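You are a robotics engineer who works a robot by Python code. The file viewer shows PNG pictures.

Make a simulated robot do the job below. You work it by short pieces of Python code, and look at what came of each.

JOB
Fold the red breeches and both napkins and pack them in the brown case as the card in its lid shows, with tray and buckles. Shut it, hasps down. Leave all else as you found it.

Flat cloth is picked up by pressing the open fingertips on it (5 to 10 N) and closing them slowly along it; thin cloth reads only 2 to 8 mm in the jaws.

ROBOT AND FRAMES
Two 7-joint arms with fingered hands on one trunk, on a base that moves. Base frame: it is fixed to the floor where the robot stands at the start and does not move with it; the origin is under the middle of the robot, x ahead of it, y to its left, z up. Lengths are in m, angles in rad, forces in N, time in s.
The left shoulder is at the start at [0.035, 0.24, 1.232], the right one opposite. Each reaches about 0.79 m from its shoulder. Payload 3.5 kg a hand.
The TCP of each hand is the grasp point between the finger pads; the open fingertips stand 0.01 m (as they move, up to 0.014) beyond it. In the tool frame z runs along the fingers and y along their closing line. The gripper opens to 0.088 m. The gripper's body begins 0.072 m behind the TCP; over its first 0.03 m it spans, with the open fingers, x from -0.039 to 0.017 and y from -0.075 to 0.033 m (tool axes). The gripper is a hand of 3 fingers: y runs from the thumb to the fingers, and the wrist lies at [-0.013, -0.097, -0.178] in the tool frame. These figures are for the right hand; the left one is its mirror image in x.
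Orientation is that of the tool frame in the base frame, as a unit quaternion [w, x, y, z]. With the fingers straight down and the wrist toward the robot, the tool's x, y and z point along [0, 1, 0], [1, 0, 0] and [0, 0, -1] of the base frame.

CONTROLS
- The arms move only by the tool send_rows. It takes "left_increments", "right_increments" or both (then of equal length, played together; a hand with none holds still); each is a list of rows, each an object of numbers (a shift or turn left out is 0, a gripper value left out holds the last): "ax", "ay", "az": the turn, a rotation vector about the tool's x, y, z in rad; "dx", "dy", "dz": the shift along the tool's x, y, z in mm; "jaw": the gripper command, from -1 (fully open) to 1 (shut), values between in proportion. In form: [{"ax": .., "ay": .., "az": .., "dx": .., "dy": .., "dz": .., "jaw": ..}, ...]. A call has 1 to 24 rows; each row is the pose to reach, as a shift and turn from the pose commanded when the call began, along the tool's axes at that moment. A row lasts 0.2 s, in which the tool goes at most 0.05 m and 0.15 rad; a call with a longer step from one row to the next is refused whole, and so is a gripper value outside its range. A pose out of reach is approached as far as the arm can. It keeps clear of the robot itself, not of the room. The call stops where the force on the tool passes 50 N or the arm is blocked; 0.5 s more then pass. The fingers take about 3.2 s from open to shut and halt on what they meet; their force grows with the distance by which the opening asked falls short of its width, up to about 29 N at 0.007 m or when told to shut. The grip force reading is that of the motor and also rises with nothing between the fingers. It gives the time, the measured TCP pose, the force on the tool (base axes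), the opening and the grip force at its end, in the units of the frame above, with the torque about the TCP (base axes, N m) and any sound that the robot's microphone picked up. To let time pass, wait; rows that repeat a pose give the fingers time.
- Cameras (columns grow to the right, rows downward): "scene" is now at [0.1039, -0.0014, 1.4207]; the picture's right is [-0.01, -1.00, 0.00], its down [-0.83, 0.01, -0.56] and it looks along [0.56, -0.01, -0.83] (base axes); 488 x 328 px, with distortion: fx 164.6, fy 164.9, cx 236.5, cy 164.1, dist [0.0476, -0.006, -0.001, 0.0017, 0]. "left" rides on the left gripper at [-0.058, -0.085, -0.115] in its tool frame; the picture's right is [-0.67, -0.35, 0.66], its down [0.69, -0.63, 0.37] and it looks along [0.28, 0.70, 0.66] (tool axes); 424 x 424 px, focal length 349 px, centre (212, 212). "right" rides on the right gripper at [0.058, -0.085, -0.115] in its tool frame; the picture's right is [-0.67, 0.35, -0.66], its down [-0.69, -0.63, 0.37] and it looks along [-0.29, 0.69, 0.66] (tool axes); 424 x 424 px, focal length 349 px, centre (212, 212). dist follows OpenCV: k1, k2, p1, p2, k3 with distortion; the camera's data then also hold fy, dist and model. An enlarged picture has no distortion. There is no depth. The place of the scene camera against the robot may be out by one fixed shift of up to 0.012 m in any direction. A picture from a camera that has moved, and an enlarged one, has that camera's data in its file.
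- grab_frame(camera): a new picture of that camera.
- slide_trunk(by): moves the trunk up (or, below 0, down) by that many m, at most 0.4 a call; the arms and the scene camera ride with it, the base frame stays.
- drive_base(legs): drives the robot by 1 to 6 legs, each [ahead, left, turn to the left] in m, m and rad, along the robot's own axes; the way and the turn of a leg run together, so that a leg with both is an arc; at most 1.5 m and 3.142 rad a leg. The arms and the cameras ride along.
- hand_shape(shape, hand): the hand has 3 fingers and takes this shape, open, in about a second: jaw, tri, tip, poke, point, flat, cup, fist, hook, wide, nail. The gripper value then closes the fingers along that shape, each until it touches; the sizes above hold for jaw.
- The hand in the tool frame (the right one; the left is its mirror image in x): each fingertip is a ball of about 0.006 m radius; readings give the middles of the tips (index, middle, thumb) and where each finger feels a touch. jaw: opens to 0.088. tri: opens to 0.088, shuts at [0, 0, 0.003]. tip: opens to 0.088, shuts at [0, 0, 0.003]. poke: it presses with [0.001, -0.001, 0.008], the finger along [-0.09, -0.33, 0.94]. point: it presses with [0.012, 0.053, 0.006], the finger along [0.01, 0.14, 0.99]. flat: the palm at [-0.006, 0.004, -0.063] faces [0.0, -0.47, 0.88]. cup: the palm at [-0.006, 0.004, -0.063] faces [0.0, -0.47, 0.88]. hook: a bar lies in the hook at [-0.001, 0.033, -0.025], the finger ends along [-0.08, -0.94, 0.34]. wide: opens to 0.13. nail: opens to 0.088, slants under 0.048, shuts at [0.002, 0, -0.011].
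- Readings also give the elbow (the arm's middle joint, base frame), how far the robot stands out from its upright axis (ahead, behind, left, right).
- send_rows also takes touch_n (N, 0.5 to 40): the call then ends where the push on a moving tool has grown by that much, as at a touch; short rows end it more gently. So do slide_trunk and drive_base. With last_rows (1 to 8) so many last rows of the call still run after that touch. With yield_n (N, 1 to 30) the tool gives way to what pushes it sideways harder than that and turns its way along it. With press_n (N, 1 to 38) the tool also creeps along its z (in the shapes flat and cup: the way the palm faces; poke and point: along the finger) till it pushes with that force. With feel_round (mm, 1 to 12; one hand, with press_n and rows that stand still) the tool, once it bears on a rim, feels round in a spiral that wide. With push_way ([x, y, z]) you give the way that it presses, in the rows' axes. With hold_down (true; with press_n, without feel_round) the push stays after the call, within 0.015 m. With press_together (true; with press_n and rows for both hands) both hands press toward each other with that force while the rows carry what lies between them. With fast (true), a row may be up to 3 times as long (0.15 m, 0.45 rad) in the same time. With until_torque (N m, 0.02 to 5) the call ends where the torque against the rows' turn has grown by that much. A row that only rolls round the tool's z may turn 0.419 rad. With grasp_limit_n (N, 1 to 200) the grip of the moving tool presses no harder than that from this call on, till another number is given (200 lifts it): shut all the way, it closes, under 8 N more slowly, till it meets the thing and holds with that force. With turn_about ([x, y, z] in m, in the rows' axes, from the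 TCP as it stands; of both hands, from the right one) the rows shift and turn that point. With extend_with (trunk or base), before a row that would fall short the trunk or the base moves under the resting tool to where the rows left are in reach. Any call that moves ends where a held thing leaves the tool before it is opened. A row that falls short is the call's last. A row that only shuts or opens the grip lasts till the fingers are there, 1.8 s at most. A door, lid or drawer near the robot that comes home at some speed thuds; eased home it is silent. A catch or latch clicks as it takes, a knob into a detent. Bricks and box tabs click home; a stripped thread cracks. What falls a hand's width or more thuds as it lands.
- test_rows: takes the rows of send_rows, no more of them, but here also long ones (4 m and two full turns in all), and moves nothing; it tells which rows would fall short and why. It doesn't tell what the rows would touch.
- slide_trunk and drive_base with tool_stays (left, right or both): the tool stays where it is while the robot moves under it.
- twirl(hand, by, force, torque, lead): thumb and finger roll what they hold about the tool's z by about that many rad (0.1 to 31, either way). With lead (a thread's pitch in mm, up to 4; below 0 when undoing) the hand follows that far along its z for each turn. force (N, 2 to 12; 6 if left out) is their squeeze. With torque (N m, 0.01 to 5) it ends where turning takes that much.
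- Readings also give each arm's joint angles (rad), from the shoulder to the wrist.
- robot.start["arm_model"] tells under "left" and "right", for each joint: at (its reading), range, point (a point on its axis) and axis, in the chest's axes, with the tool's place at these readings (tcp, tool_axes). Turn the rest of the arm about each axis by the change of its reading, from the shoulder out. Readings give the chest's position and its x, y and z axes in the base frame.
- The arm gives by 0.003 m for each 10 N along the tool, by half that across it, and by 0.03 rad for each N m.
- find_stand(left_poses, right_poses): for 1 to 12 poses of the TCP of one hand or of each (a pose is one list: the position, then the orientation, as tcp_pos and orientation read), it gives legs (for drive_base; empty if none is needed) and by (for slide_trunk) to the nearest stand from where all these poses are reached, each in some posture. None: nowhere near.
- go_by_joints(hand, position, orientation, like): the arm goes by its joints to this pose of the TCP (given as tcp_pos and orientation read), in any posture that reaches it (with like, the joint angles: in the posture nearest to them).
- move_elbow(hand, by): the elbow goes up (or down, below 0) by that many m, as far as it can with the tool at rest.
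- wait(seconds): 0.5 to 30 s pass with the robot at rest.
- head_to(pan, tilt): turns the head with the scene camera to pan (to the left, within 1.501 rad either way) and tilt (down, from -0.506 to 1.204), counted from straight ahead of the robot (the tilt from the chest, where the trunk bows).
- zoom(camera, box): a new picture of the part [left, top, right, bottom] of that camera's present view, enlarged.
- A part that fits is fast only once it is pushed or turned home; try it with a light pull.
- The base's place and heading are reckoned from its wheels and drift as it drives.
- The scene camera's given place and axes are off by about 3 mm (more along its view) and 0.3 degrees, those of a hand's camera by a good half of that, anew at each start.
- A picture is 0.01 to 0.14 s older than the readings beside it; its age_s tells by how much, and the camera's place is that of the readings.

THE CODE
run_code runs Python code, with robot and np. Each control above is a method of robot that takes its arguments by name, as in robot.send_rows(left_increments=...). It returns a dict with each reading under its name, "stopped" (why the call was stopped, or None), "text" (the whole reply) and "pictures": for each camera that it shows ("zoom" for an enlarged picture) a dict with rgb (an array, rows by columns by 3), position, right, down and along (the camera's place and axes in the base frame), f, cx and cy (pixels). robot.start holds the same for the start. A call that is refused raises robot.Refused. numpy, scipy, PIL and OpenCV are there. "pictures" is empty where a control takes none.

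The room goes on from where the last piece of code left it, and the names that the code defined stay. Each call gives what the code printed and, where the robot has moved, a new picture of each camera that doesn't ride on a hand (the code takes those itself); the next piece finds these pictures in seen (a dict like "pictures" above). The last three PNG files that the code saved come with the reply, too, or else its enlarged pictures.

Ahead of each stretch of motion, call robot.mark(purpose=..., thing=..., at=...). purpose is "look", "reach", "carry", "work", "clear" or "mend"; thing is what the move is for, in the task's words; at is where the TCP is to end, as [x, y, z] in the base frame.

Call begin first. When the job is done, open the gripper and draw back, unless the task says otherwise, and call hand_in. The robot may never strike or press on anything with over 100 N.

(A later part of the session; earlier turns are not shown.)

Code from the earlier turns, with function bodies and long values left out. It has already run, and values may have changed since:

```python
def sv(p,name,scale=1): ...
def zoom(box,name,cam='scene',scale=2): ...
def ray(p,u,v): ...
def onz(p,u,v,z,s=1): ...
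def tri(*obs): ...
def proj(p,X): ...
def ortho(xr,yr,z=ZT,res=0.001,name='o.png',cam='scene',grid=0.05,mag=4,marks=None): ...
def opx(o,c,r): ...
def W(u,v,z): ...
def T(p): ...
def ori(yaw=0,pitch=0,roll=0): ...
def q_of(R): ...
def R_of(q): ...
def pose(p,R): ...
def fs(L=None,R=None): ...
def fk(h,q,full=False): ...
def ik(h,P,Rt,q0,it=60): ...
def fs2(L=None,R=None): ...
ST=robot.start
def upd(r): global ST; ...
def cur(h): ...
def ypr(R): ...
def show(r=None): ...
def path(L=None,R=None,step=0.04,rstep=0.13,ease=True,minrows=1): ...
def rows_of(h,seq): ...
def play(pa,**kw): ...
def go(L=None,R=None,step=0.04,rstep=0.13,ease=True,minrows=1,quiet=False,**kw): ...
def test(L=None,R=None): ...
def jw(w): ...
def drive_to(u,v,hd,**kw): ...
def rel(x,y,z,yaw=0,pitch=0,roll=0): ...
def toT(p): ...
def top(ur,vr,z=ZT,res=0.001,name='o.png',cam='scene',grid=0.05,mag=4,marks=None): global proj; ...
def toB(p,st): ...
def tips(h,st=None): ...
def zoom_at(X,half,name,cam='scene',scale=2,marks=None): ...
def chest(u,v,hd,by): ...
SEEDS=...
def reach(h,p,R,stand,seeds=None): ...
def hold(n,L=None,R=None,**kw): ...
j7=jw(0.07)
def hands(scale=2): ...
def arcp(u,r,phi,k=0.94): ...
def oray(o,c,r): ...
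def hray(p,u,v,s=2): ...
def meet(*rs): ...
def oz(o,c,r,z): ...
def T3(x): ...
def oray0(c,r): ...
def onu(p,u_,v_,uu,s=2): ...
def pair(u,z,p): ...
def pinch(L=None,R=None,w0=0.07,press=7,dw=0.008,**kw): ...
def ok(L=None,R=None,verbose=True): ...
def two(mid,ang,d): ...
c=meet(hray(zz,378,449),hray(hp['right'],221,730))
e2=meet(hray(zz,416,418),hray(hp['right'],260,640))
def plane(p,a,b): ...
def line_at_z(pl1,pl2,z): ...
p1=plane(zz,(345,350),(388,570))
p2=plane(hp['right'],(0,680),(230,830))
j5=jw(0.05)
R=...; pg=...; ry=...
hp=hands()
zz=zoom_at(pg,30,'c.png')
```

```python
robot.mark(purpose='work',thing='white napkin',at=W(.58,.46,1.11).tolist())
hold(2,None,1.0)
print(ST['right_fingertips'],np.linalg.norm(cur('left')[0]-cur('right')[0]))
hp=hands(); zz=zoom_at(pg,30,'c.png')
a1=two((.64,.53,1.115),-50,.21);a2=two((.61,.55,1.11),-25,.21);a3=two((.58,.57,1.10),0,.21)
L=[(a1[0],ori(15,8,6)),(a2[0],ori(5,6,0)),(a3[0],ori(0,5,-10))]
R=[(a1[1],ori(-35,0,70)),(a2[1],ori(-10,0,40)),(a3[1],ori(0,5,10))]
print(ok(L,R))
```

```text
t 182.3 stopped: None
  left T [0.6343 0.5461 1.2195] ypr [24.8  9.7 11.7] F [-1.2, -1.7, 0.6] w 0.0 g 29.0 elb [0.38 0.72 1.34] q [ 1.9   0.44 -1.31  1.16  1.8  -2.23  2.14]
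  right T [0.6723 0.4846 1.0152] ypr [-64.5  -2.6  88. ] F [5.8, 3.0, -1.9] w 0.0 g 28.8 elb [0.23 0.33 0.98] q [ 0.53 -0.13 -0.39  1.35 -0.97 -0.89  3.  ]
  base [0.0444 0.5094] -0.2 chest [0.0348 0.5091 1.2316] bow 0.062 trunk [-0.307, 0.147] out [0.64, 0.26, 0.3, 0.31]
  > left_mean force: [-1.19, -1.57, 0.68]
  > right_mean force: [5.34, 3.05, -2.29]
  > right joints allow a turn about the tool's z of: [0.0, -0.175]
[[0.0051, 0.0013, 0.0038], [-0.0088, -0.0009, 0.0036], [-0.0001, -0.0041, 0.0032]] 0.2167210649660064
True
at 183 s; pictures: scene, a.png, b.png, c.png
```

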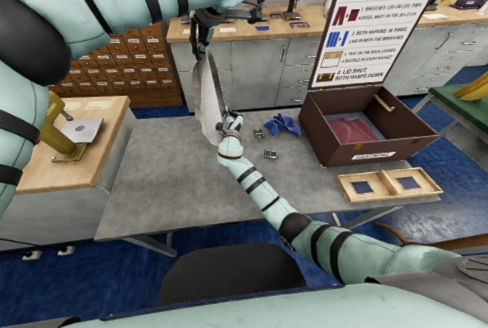

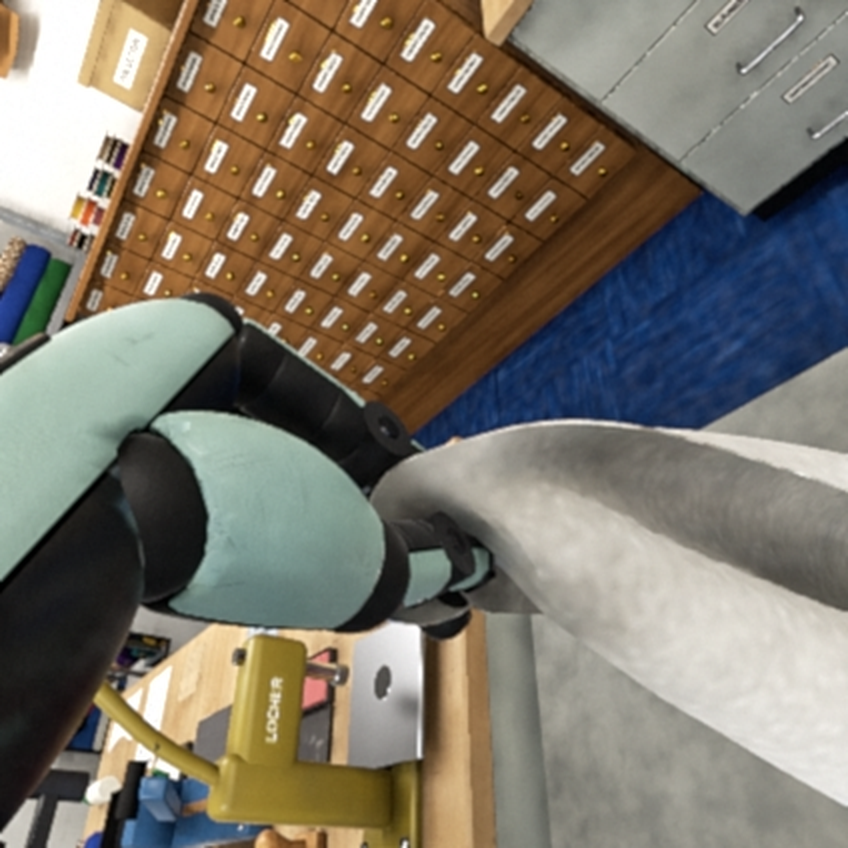

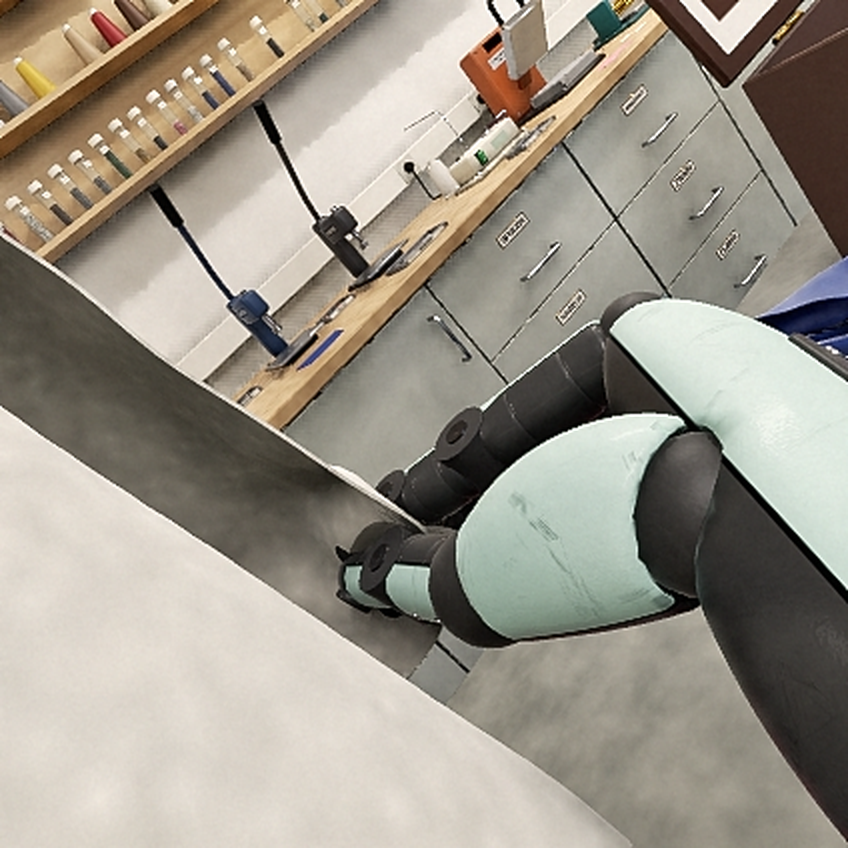

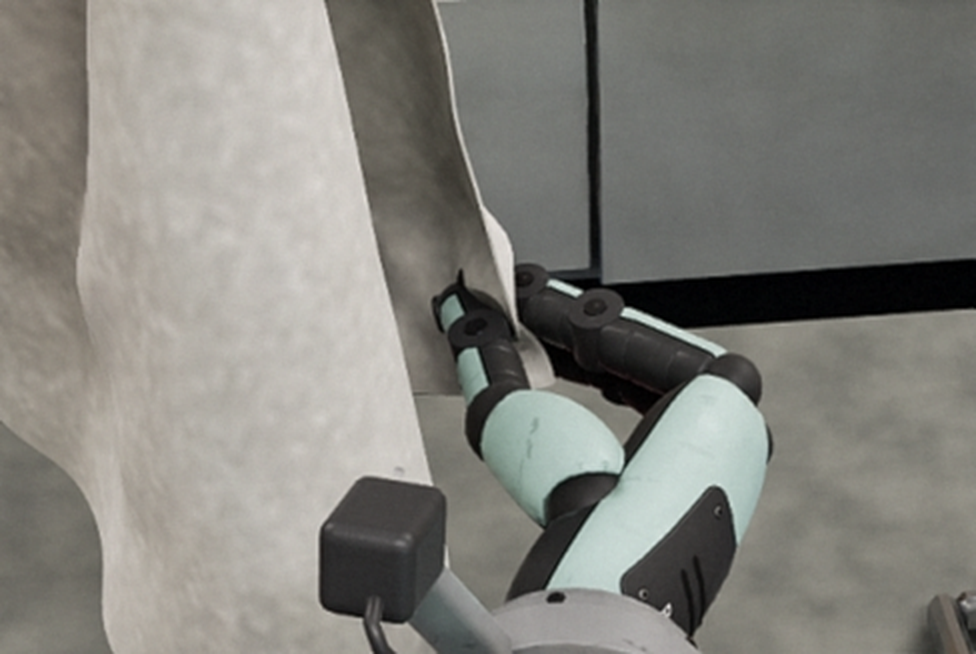

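```python
a1=two((.63,.535,1.11),-50,.212);a2=two((.58,.56,1.10),-25,.212);a3=two((.52,.58,1.07),0,.212)
L=[(a1[0],ori(15,8,6)),(a2[0],ori(5,4,0)),(a3[0],ori(0,0,-8))]
R=[(a1[1],ori(-35,0,70)),(a2[1],ori(-10,0,40)),(a3[1],ori(0,0,8))]
if ok(L,R):
    go(L,R); upd(robot.wait(seconds=0.5))
hp=hands(); zz=zoom([130,60,290,200],'c.png')
```

```text
t 187.1 stopped: None
  left T [0.5203 0.6868 1.0701] ypr [ 0.2  0.2 -8. ] F [-1.6, -0.5, -0.6] w 0.0 g 29.4 elb [0.29 0.98 1.24] q [ 1.2   1.22 -1.03  2.16  1.43 -1.49  1.76]
  right T [0.5203 0.4744 1.0697] ypr [-0.   0.5  8. ] F [-0.1, 0.5, 0.0] w 0.0 g 29.1 elb [0.36 0.17 1.16] q [ 1.2   0.65 -0.91  1.99  1.42 -2.02  2.06]
  base [0.0444 0.5094] -0.2 chest [0.0346 0.5098 1.2316] bow 0.062 trunk [-0.307, 0.147] out [0.51, 0.26, 0.53, 0.41]
  > left joints allow a turn about the tool's z of: [2.269, -1.745]
  > right joints allow a turn about the tool's z of: [0.698, -2.618]
at 188 s; pictures: scene, a.png, b.png, c.png
```

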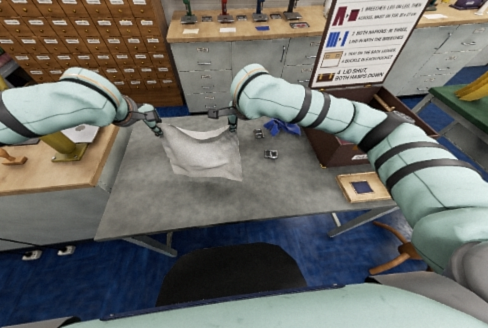

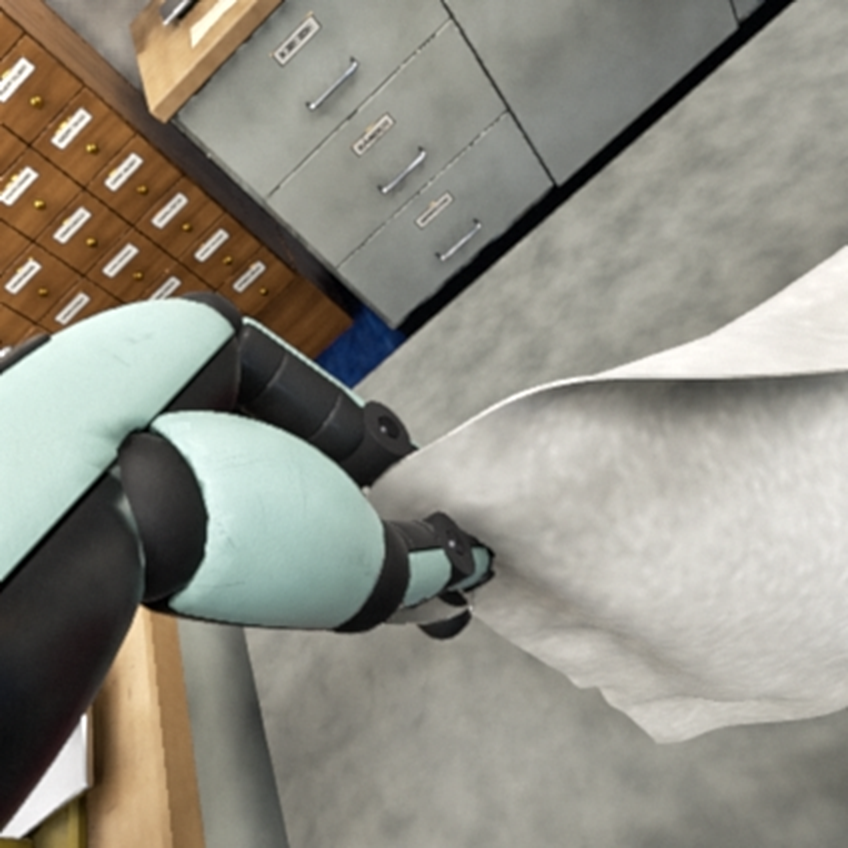

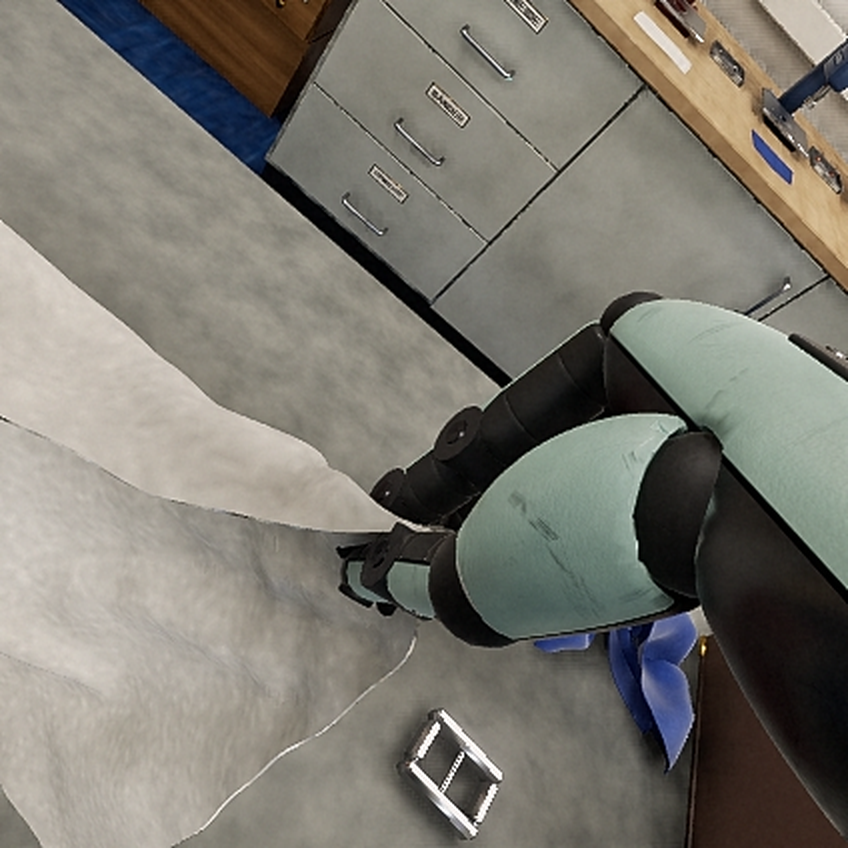

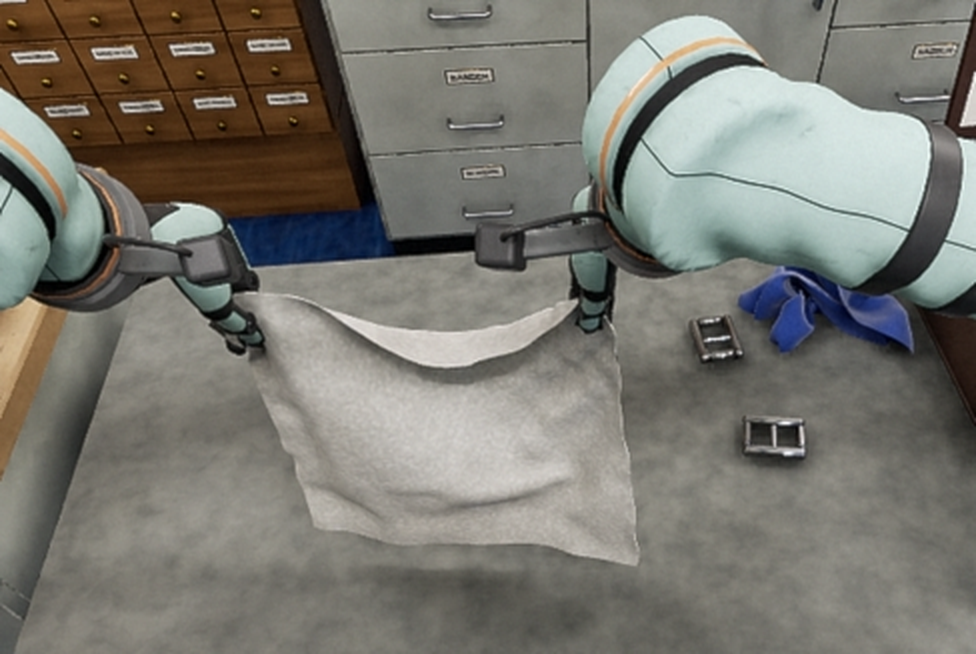

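```python
dn=0.223
def pr2(u,z,p=0,d=None,vm=0.58,dzr=0,dur=0):
    d=d or dn;return (W(u,vm+d/2,z),ori(0,p,0)),(W(u+dur,vm-d/2,z+dzr),ori(0,p,0))
def run2(wp,**kw):
    L,R=[w[0] for w in wp],[w[1] for w in wp]
    if ok(L,R): return go(L,R,**kw)
run2([pr2(.52,1.06)],step=0.01)
hp=hands(); zz=zoom([130,60,290,200],'c.png')
```

```text
t 188.9 stopped: None
  left T [0.5209 0.6906 1.06  ] ypr [-0.1 -0.2 -0. ] F [-0.8, -1.4, -0.6] w 0.0 g 29.2 elb [0.3  0.96 1.24] q [ 1.26  1.17 -1.1   2.14  1.44 -1.64  1.8 ]
  right T [0.5194 0.4688 1.0598] ypr [ 0.3 -0.4  0.2] F [1.3, -0.2, 0.0] w 0.0 g 29.6 elb [0.37 0.18 1.18] q [ 1.26  0.63 -0.99  1.95  1.49 -2.12  2.09]
  base [0.0444 0.5094] -0.2 chest [0.0349 0.5097 1.2316] bow 0.062 trunk [-0.307, 0.147] out [0.51, 0.26, 0.52, 0.39]
  > left joints allow a turn about the tool's z of: [2.443, -0.873]
  > right joints allow a turn about the tool's z of: [1.396, -2.618]
at 190 s; pictures: scene, a.png, b.png, c.png
```

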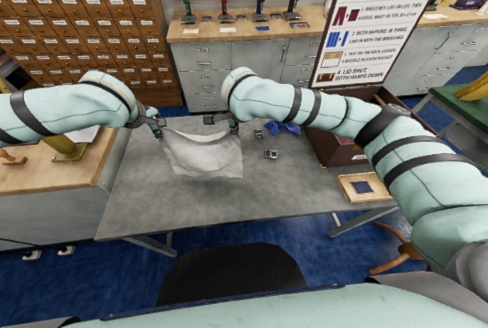

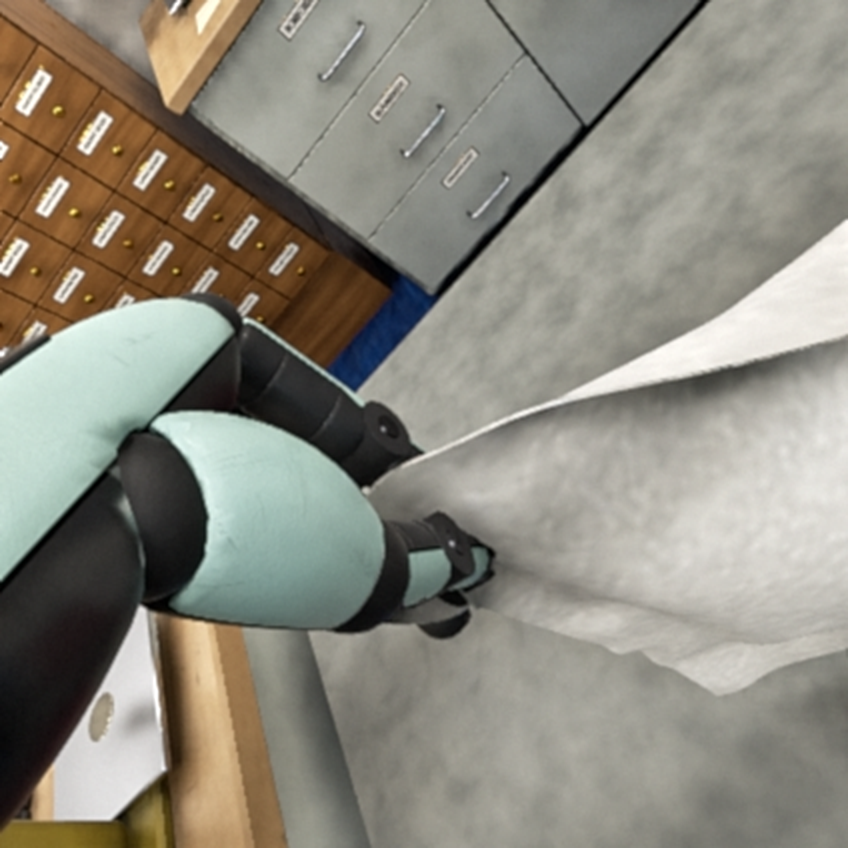

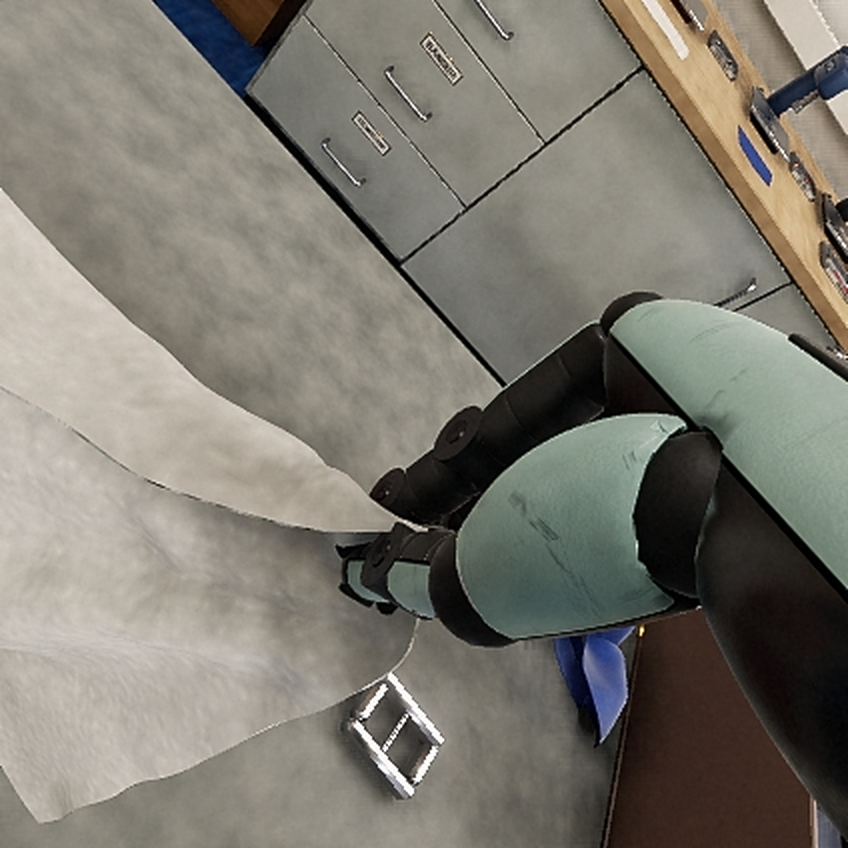

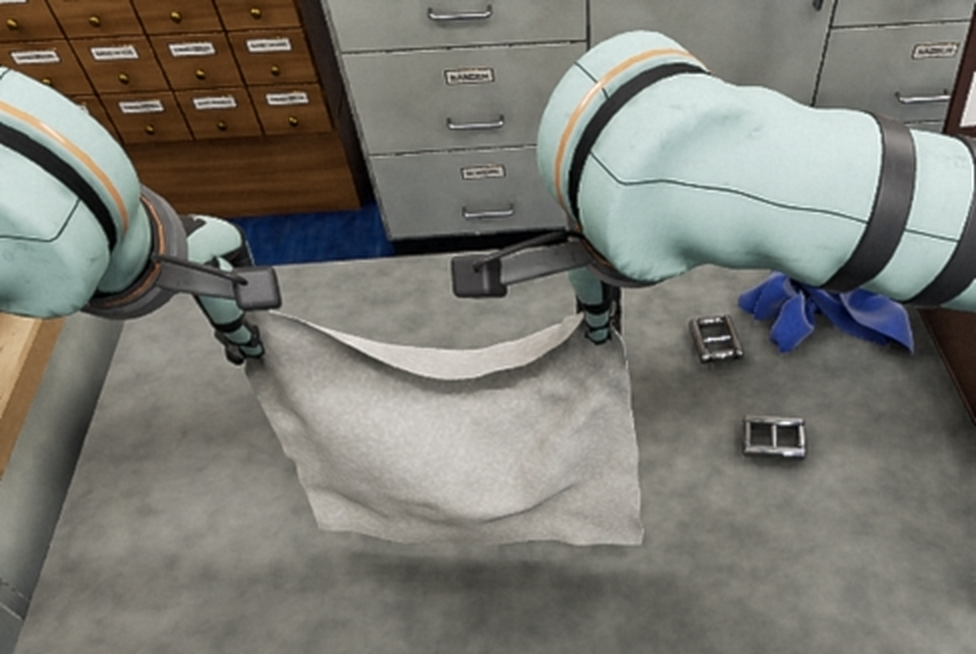

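```python
bl=meet(hray(zz,319,529),hray(hp['left'],722,695));br=meet(hray(zz,641,545),hray(hp['right'],42,824));print(bl,br,np.linalg.norm(bl[0]-br[0]))
print('mid bottom',[onu(zz,480,541,u_) for u_ in(.51,.52,.53)],'top mid',[onu(zz,450,380,u_) for u_ in(.50,.51,.52)],[onu(zz,450,350,u_) for u_ in(.52,.53,.54)])
```

```text
(array([0.5316, 0.7147, 0.837 ]), [0.0007, 0.0007]) (array([0.4721, 0.4438, 0.8612]), [0.0045, 0.0045]) 0.27841102708046606
mid bottom [array([0.51 , 0.576, 0.83 ]), array([0.52 , 0.578, 0.814]), array([0.53 , 0.58 , 0.797])] top mid [array([0.5  , 0.567, 1.046]), array([0.51 , 0.568, 1.036]), array([0.52 , 0.57 , 1.025])] [array([0.52 , 0.566, 1.053]), array([0.53 , 0.568, 1.043]), array([0.54 , 0.569, 1.033])]
at 190 s; pictures: none, as the robot has not moved
```

```python
dn=0.225
robot.mark(purpose='work',thing='white napkin',at=W(.435,.69,.945).tolist())
run2([pr2(.575,1.05,0,dzr=-.008),pr2(.545,1.015,5,dzr=-.009),pr2(.49,.98,8,dzr=-.009),pr2(.435,.948,5,dzr=-.009)],step=0.018)
hp=hands(); o=top([0.3,0.75],[0.35,0.85],res=0.0006,name='c.png')
```

```text
t 193.9 stopped: None
  left T [0.4346 0.6931 0.9475] ypr [-0.2  5.2  0.3] F [-0.5, -2.3, -0.1] w 0.0 g 29.1 elb [0.26 0.98 1.16] q [ 0.88  1.14 -1.21  2.41  0.89 -1.7   2.07]
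  right T [0.4355 0.4672 0.9391] ypr [-0.1  5.4 -0.4] F [0.4, -0.7, -1.6] w 0.0 g 29.0 elb [0.32 0.17 1.07] q [ 0.92  0.56 -1.19  2.18  1.04 -2.21  2.29]
  base [0.0444 0.5094] -0.2 chest [0.0341 0.5098 1.231 ] bow 0.062 trunk [-0.307, 0.147] out [0.42, 0.26, 0.54, 0.4]
  > left joints allow a turn about the tool's z of: [1.047, -0.524]
  > right joints allow a turn about the tool's z of: [0.349, -5.76]
at 194 s; pictures: scene, a.png, b.png, c.png
```

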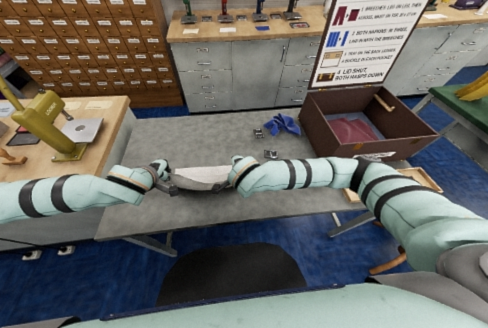

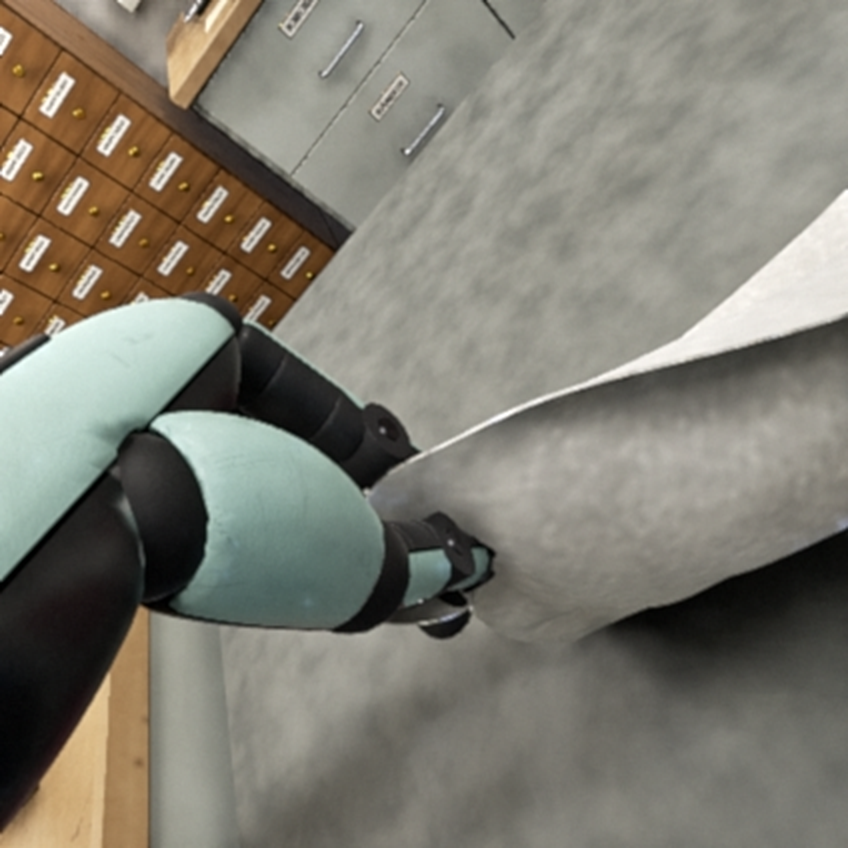

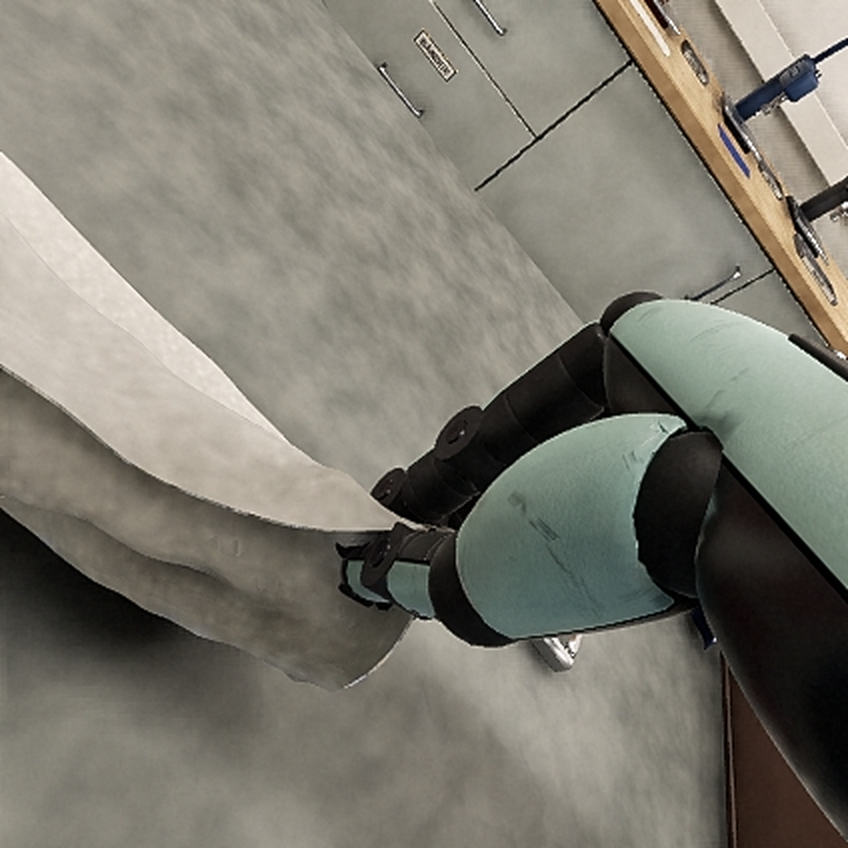

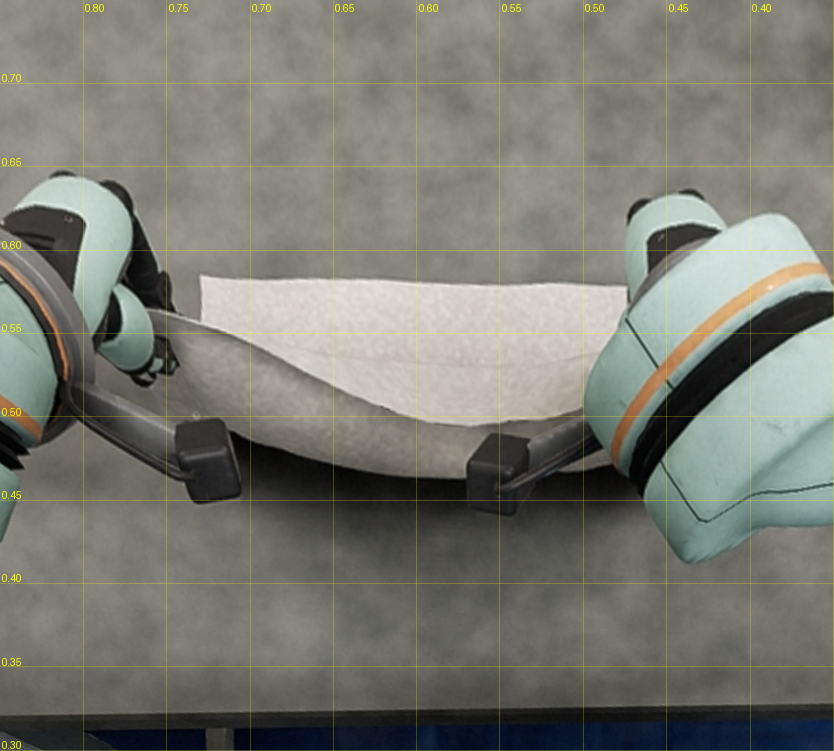

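```python
robot.mark(purpose='work',thing='white napkin',at=W(.645,.69,.825).tolist())
run2([pr2(.50,.948,0,dzr=-.008),pr2(.565,.922,-8,dzr=-.005,dur=-.004),pr2(.61,.88,-15,dzr=-.003,dur=-.006)],step=0.018)
hp=hands(); o=top([0.35,0.8],[0.35,0.85],res=0.0006,name='c.png')
```

```text
t 196.9 stopped: None
  left T [0.61   0.6924 0.8802] ypr [  0.3 -14.8  -0.3] F [-1.5, -0.1, -0.6] w 0.0 g 28.8 elb [0.34 0.88 1.14] q [ 1.1   0.76 -1.18  1.34  1.35 -1.3   1.26]
  right T [0.604  0.4671 0.8759] ypr [ -0.2 -15.3   0. ] F [-1.1, -0.1, 0.2] w 0.0 g 28.8 elb [0.36 0.25 1.11] q [ 1.12  0.35 -1.04  1.13  1.21 -1.53  1.41]
  base [0.0444 0.5094] -0.2 chest [0.0352 0.5096 1.2321] bow 0.062 trunk [-0.307, 0.147] out [0.62, 0.26, 0.44, 0.34]
  > left joints allow a turn about the tool's z of: [1.222, -1.396]
  > right joints allow a turn about the tool's z of: [0.873, -1.222]
at 197 s; pictures: scene, a.png, b.png, c.png
```

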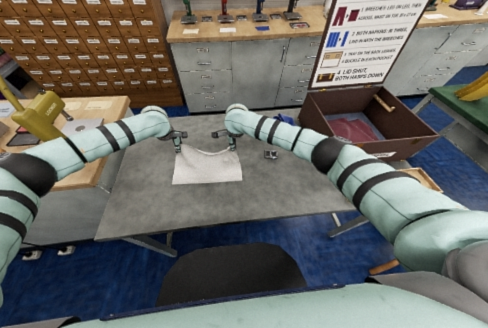

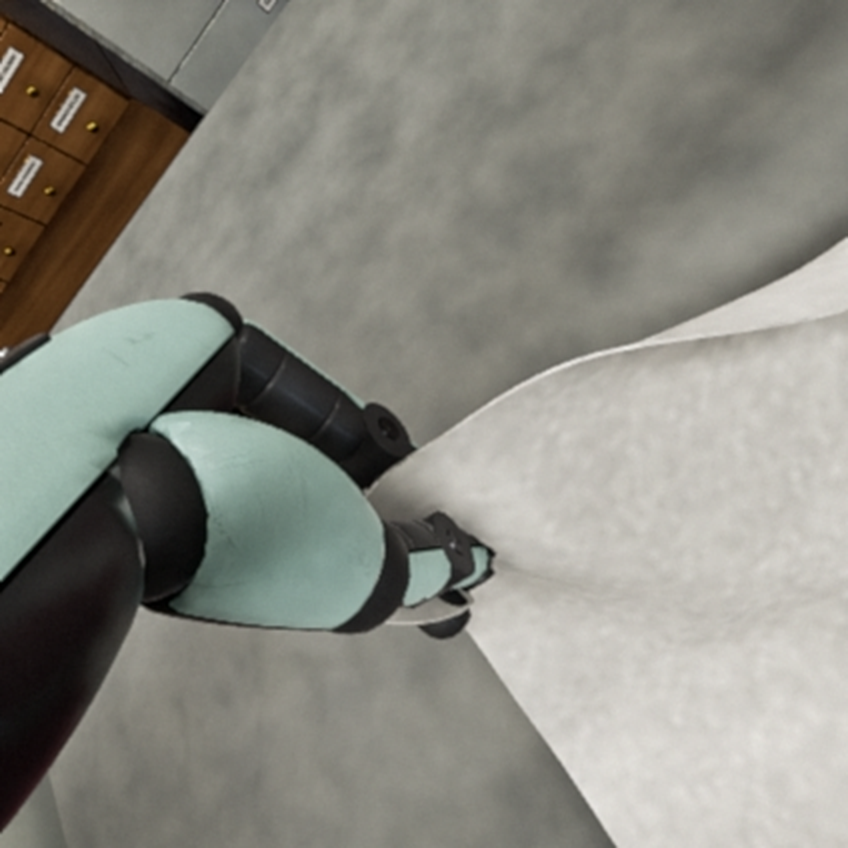

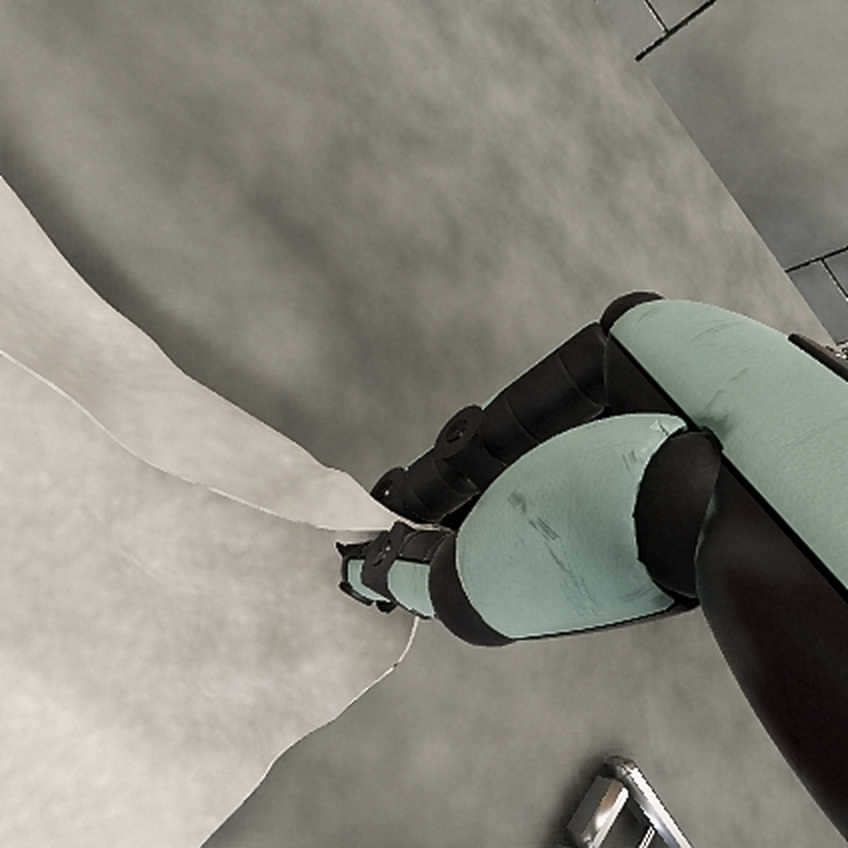

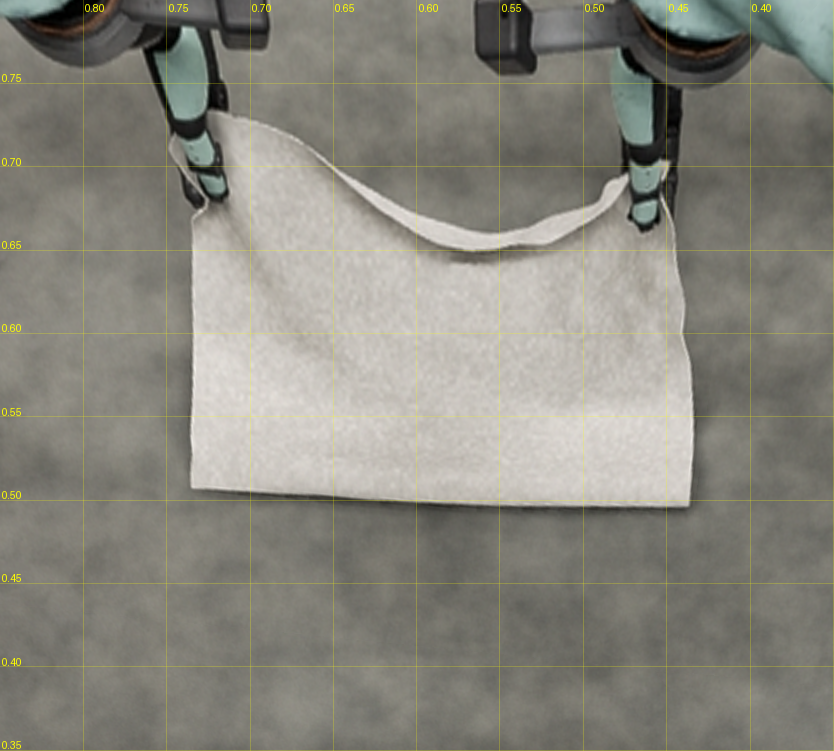

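```python
for pe in(-38,-30,-22):
    wp=[pr2(.625,.85,pe*.75,d=.25,vm=.585,dur=-.012),pr2(.640,.822,pe,d=.266,vm=.586,dur=-.017)]
    if ok([w[0] for w in wp],[w[1] for w in wp]): break
print(pe)
run2(wp,step=0.015)
hp=hands(); o=top([0.35,0.8],[0.35,0.85],res=0.0006,name='c.png')
```

```text
NOT OK: left hand would fall short: row 3, 4 (row 3: the arm is stretched; short by 0.005 m and 0.017 rad; the last pose is in reach with the trunk moved by -0.15 m; with extend_with the robot looks for a place from which the rows are in reach) | right hand would fall short: row 3, 4 (row 3: the arm is stretched; short by 0.011 m and 0.
  NOT OK: left hand would fall short: row 3 (row 3: the arm is stretched; short by 0.004 m and 0.017 rad; the last pose is in reach with the trunk moved by -0.1 m; with extend_with the robot looks for a place from which the rows are in reach) | right hand would fall short: row 3 (row 3: the arm is stretched; short by 0.009 m and 0.035 rad
-22
t 198.5 stopped: None
  left T [0.6404 0.716  0.8207] ypr [ -0.1 -22.6  -0.2] F [-3.9, -8.6, 0.2] w 0.0 g 28.8 elb [0.36 0.82 1.12] q [ 1.11  0.51 -1.14  0.75  1.5  -1.22  0.82]
  right T [0.6236 0.4564 0.8222] ypr [  0.1 -22.1   0.4] F [1.3, 9.3, 0.1] w 0.0 g 29.2 elb [0.36 0.3  1.11] q [ 1.16  0.16 -1.    0.62  1.26 -1.32  1.04]
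  base [0.0444 0.5094] -0.2 chest [0.0359 0.5098 1.2321] bow 0.063 trunk [-0.307, 0.147] out [0.66, 0.26, 0.38, 0.3]
  > left joints allow a turn about the tool's z of: [0.524, -0.698]
  > right joints allow a turn about the tool's z of: [0.349, -0.524]
at 198 s; pictures: scene, a.png, b.png, c.png
```

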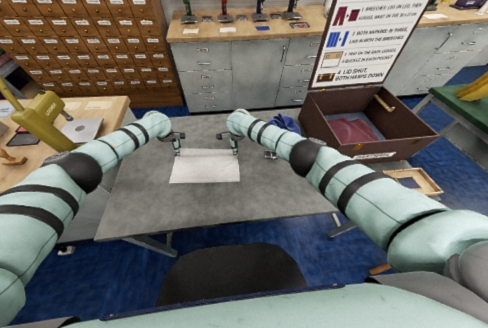

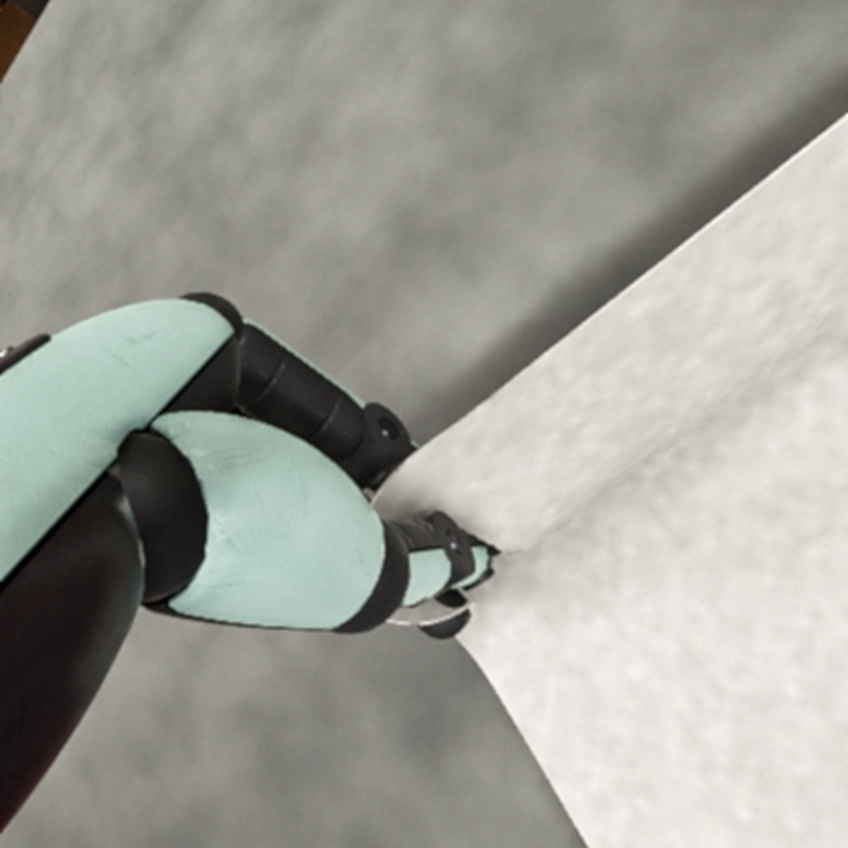

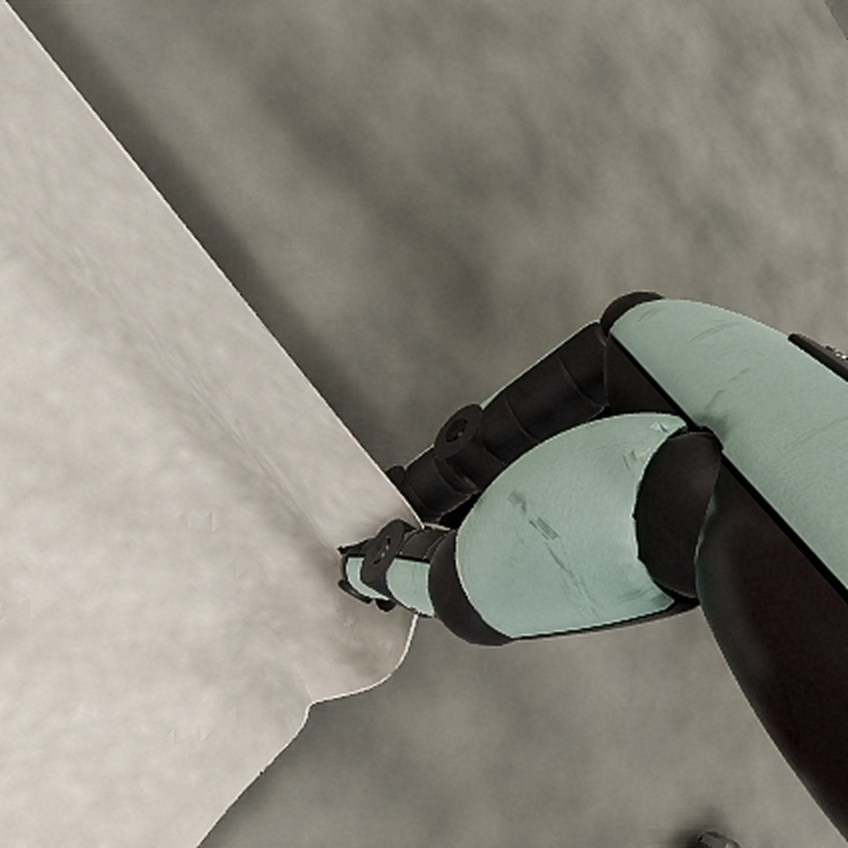

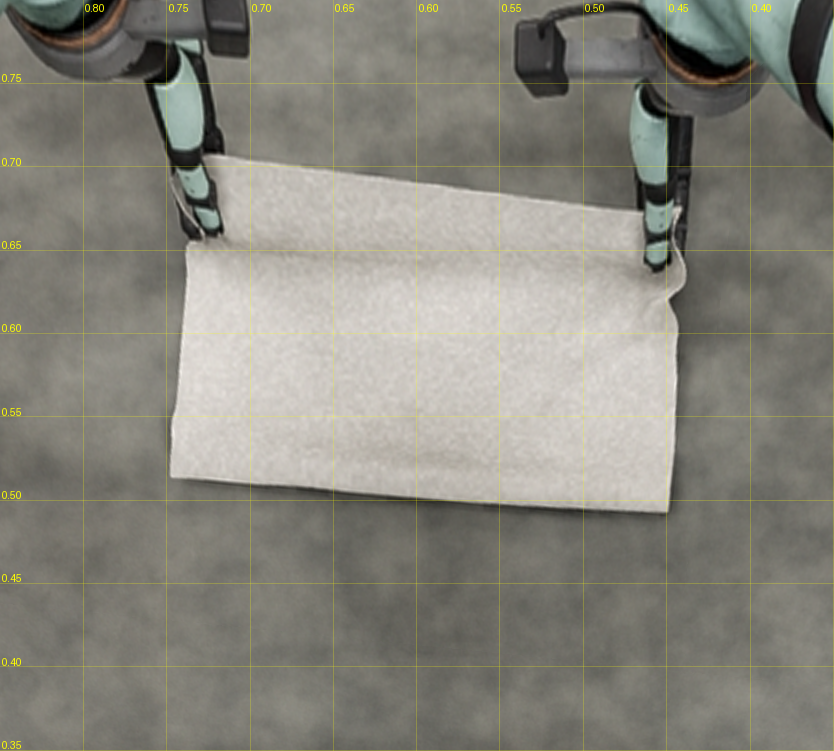

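```python
robot.mark(purpose='clear',thing='white napkin',at=W(.60,.76,.90).tolist())
j45=jw(0.05)
go(L=[(W(.640,.713,.821),ori(0,-22),j45)],R=[(W(.6236,.459,.822),ori(0,-22),j45)],minrows=2,ease=False,quiet=True)
hold(1,j45,j45)
go(L=[(W(.638,.745,.835),ori(0,-18),j7),(W(.58,.77,.90),ori(0,0),j7)],R=[(W(.622,.43,.837),ori(0,-18),j7),(W(.57,.42,.90),ori(0,0),j7)],step=0.03)
o=top([0.35,0.8],[0.35,0.85],res=0.0006,name='c.png'); za=zoom_at(W(.58,.6,.8),48,'a.png')
```

```text
t 200.2 stopped: None
  left T [0.64   0.7169 0.8216] ypr [ -0.1 -21.9   0.3] F [-1.7, 0.1, -0.1] w 0.0486 g 0.1 elb [0.36 0.82 1.12] q [ 1.11  0.52 -1.15  0.78  1.48 -1.21  0.84]
  right T [0.623  0.4557 0.8218] ypr [  0.  -21.7  -0.4] F [0.5, 1.2, 3.0] w 0.0499 g 0.1 elb [0.36 0.3  1.11] q [ 1.16  0.16 -1.01  0.63  1.24 -1.32  1.06]
  base [0.0444 0.5094] -0.2 chest [0.0353 0.5098 1.2321] bow 0.062 trunk [-0.307, 0.147] out [0.66, 0.26, 0.38, 0.3]
  > left_mean force: [-1.68, 0.02, -0.18]
  > right_mean force: [0.49, 1.1, 2.92]
  > right_touch: [[0.0085, 0.0331, 0.0109], -, -]
  > left joints allow a turn about the tool's z of: [0.524, -0.698]
  > right joints allow a turn about the tool's z of: [0.349, -0.524]
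t 201.8 stopped: None
  left T [0.5799 0.7693 0.9002] ypr [0.1 0.2 0. ] F [-0.3, -1.2, -0.9] w 0.0672 g 0.0 elb [0.28 0.97 1.16] q [ 0.92  1.08 -1.14  1.74  0.99 -1.12  1.42]
  right T [0.5699 0.4194 0.8999] ypr [-0.  -0.3 -0. ] F [0.1, 1.3, 0.2] w 0.0694 g 0.0 elb [0.33 0.16 1.1 ] q [ 0.97  0.62 -1.08  1.68  0.94 -1.57  1.68]
  base [0.0444 0.5094] -0.2 chest [0.0353 0.5099 1.2321] bow 0.062 trunk [-0.307, 0.147] out [0.6, 0.26, 0.53, 0.42]
  > left joints allow a turn about the tool's z of: [0.524, -1.222]
  > right joints allow a turn about the tool's z of: [1.571, -2.269]
at 202 s; pictures: scene, c.png, a.png
```

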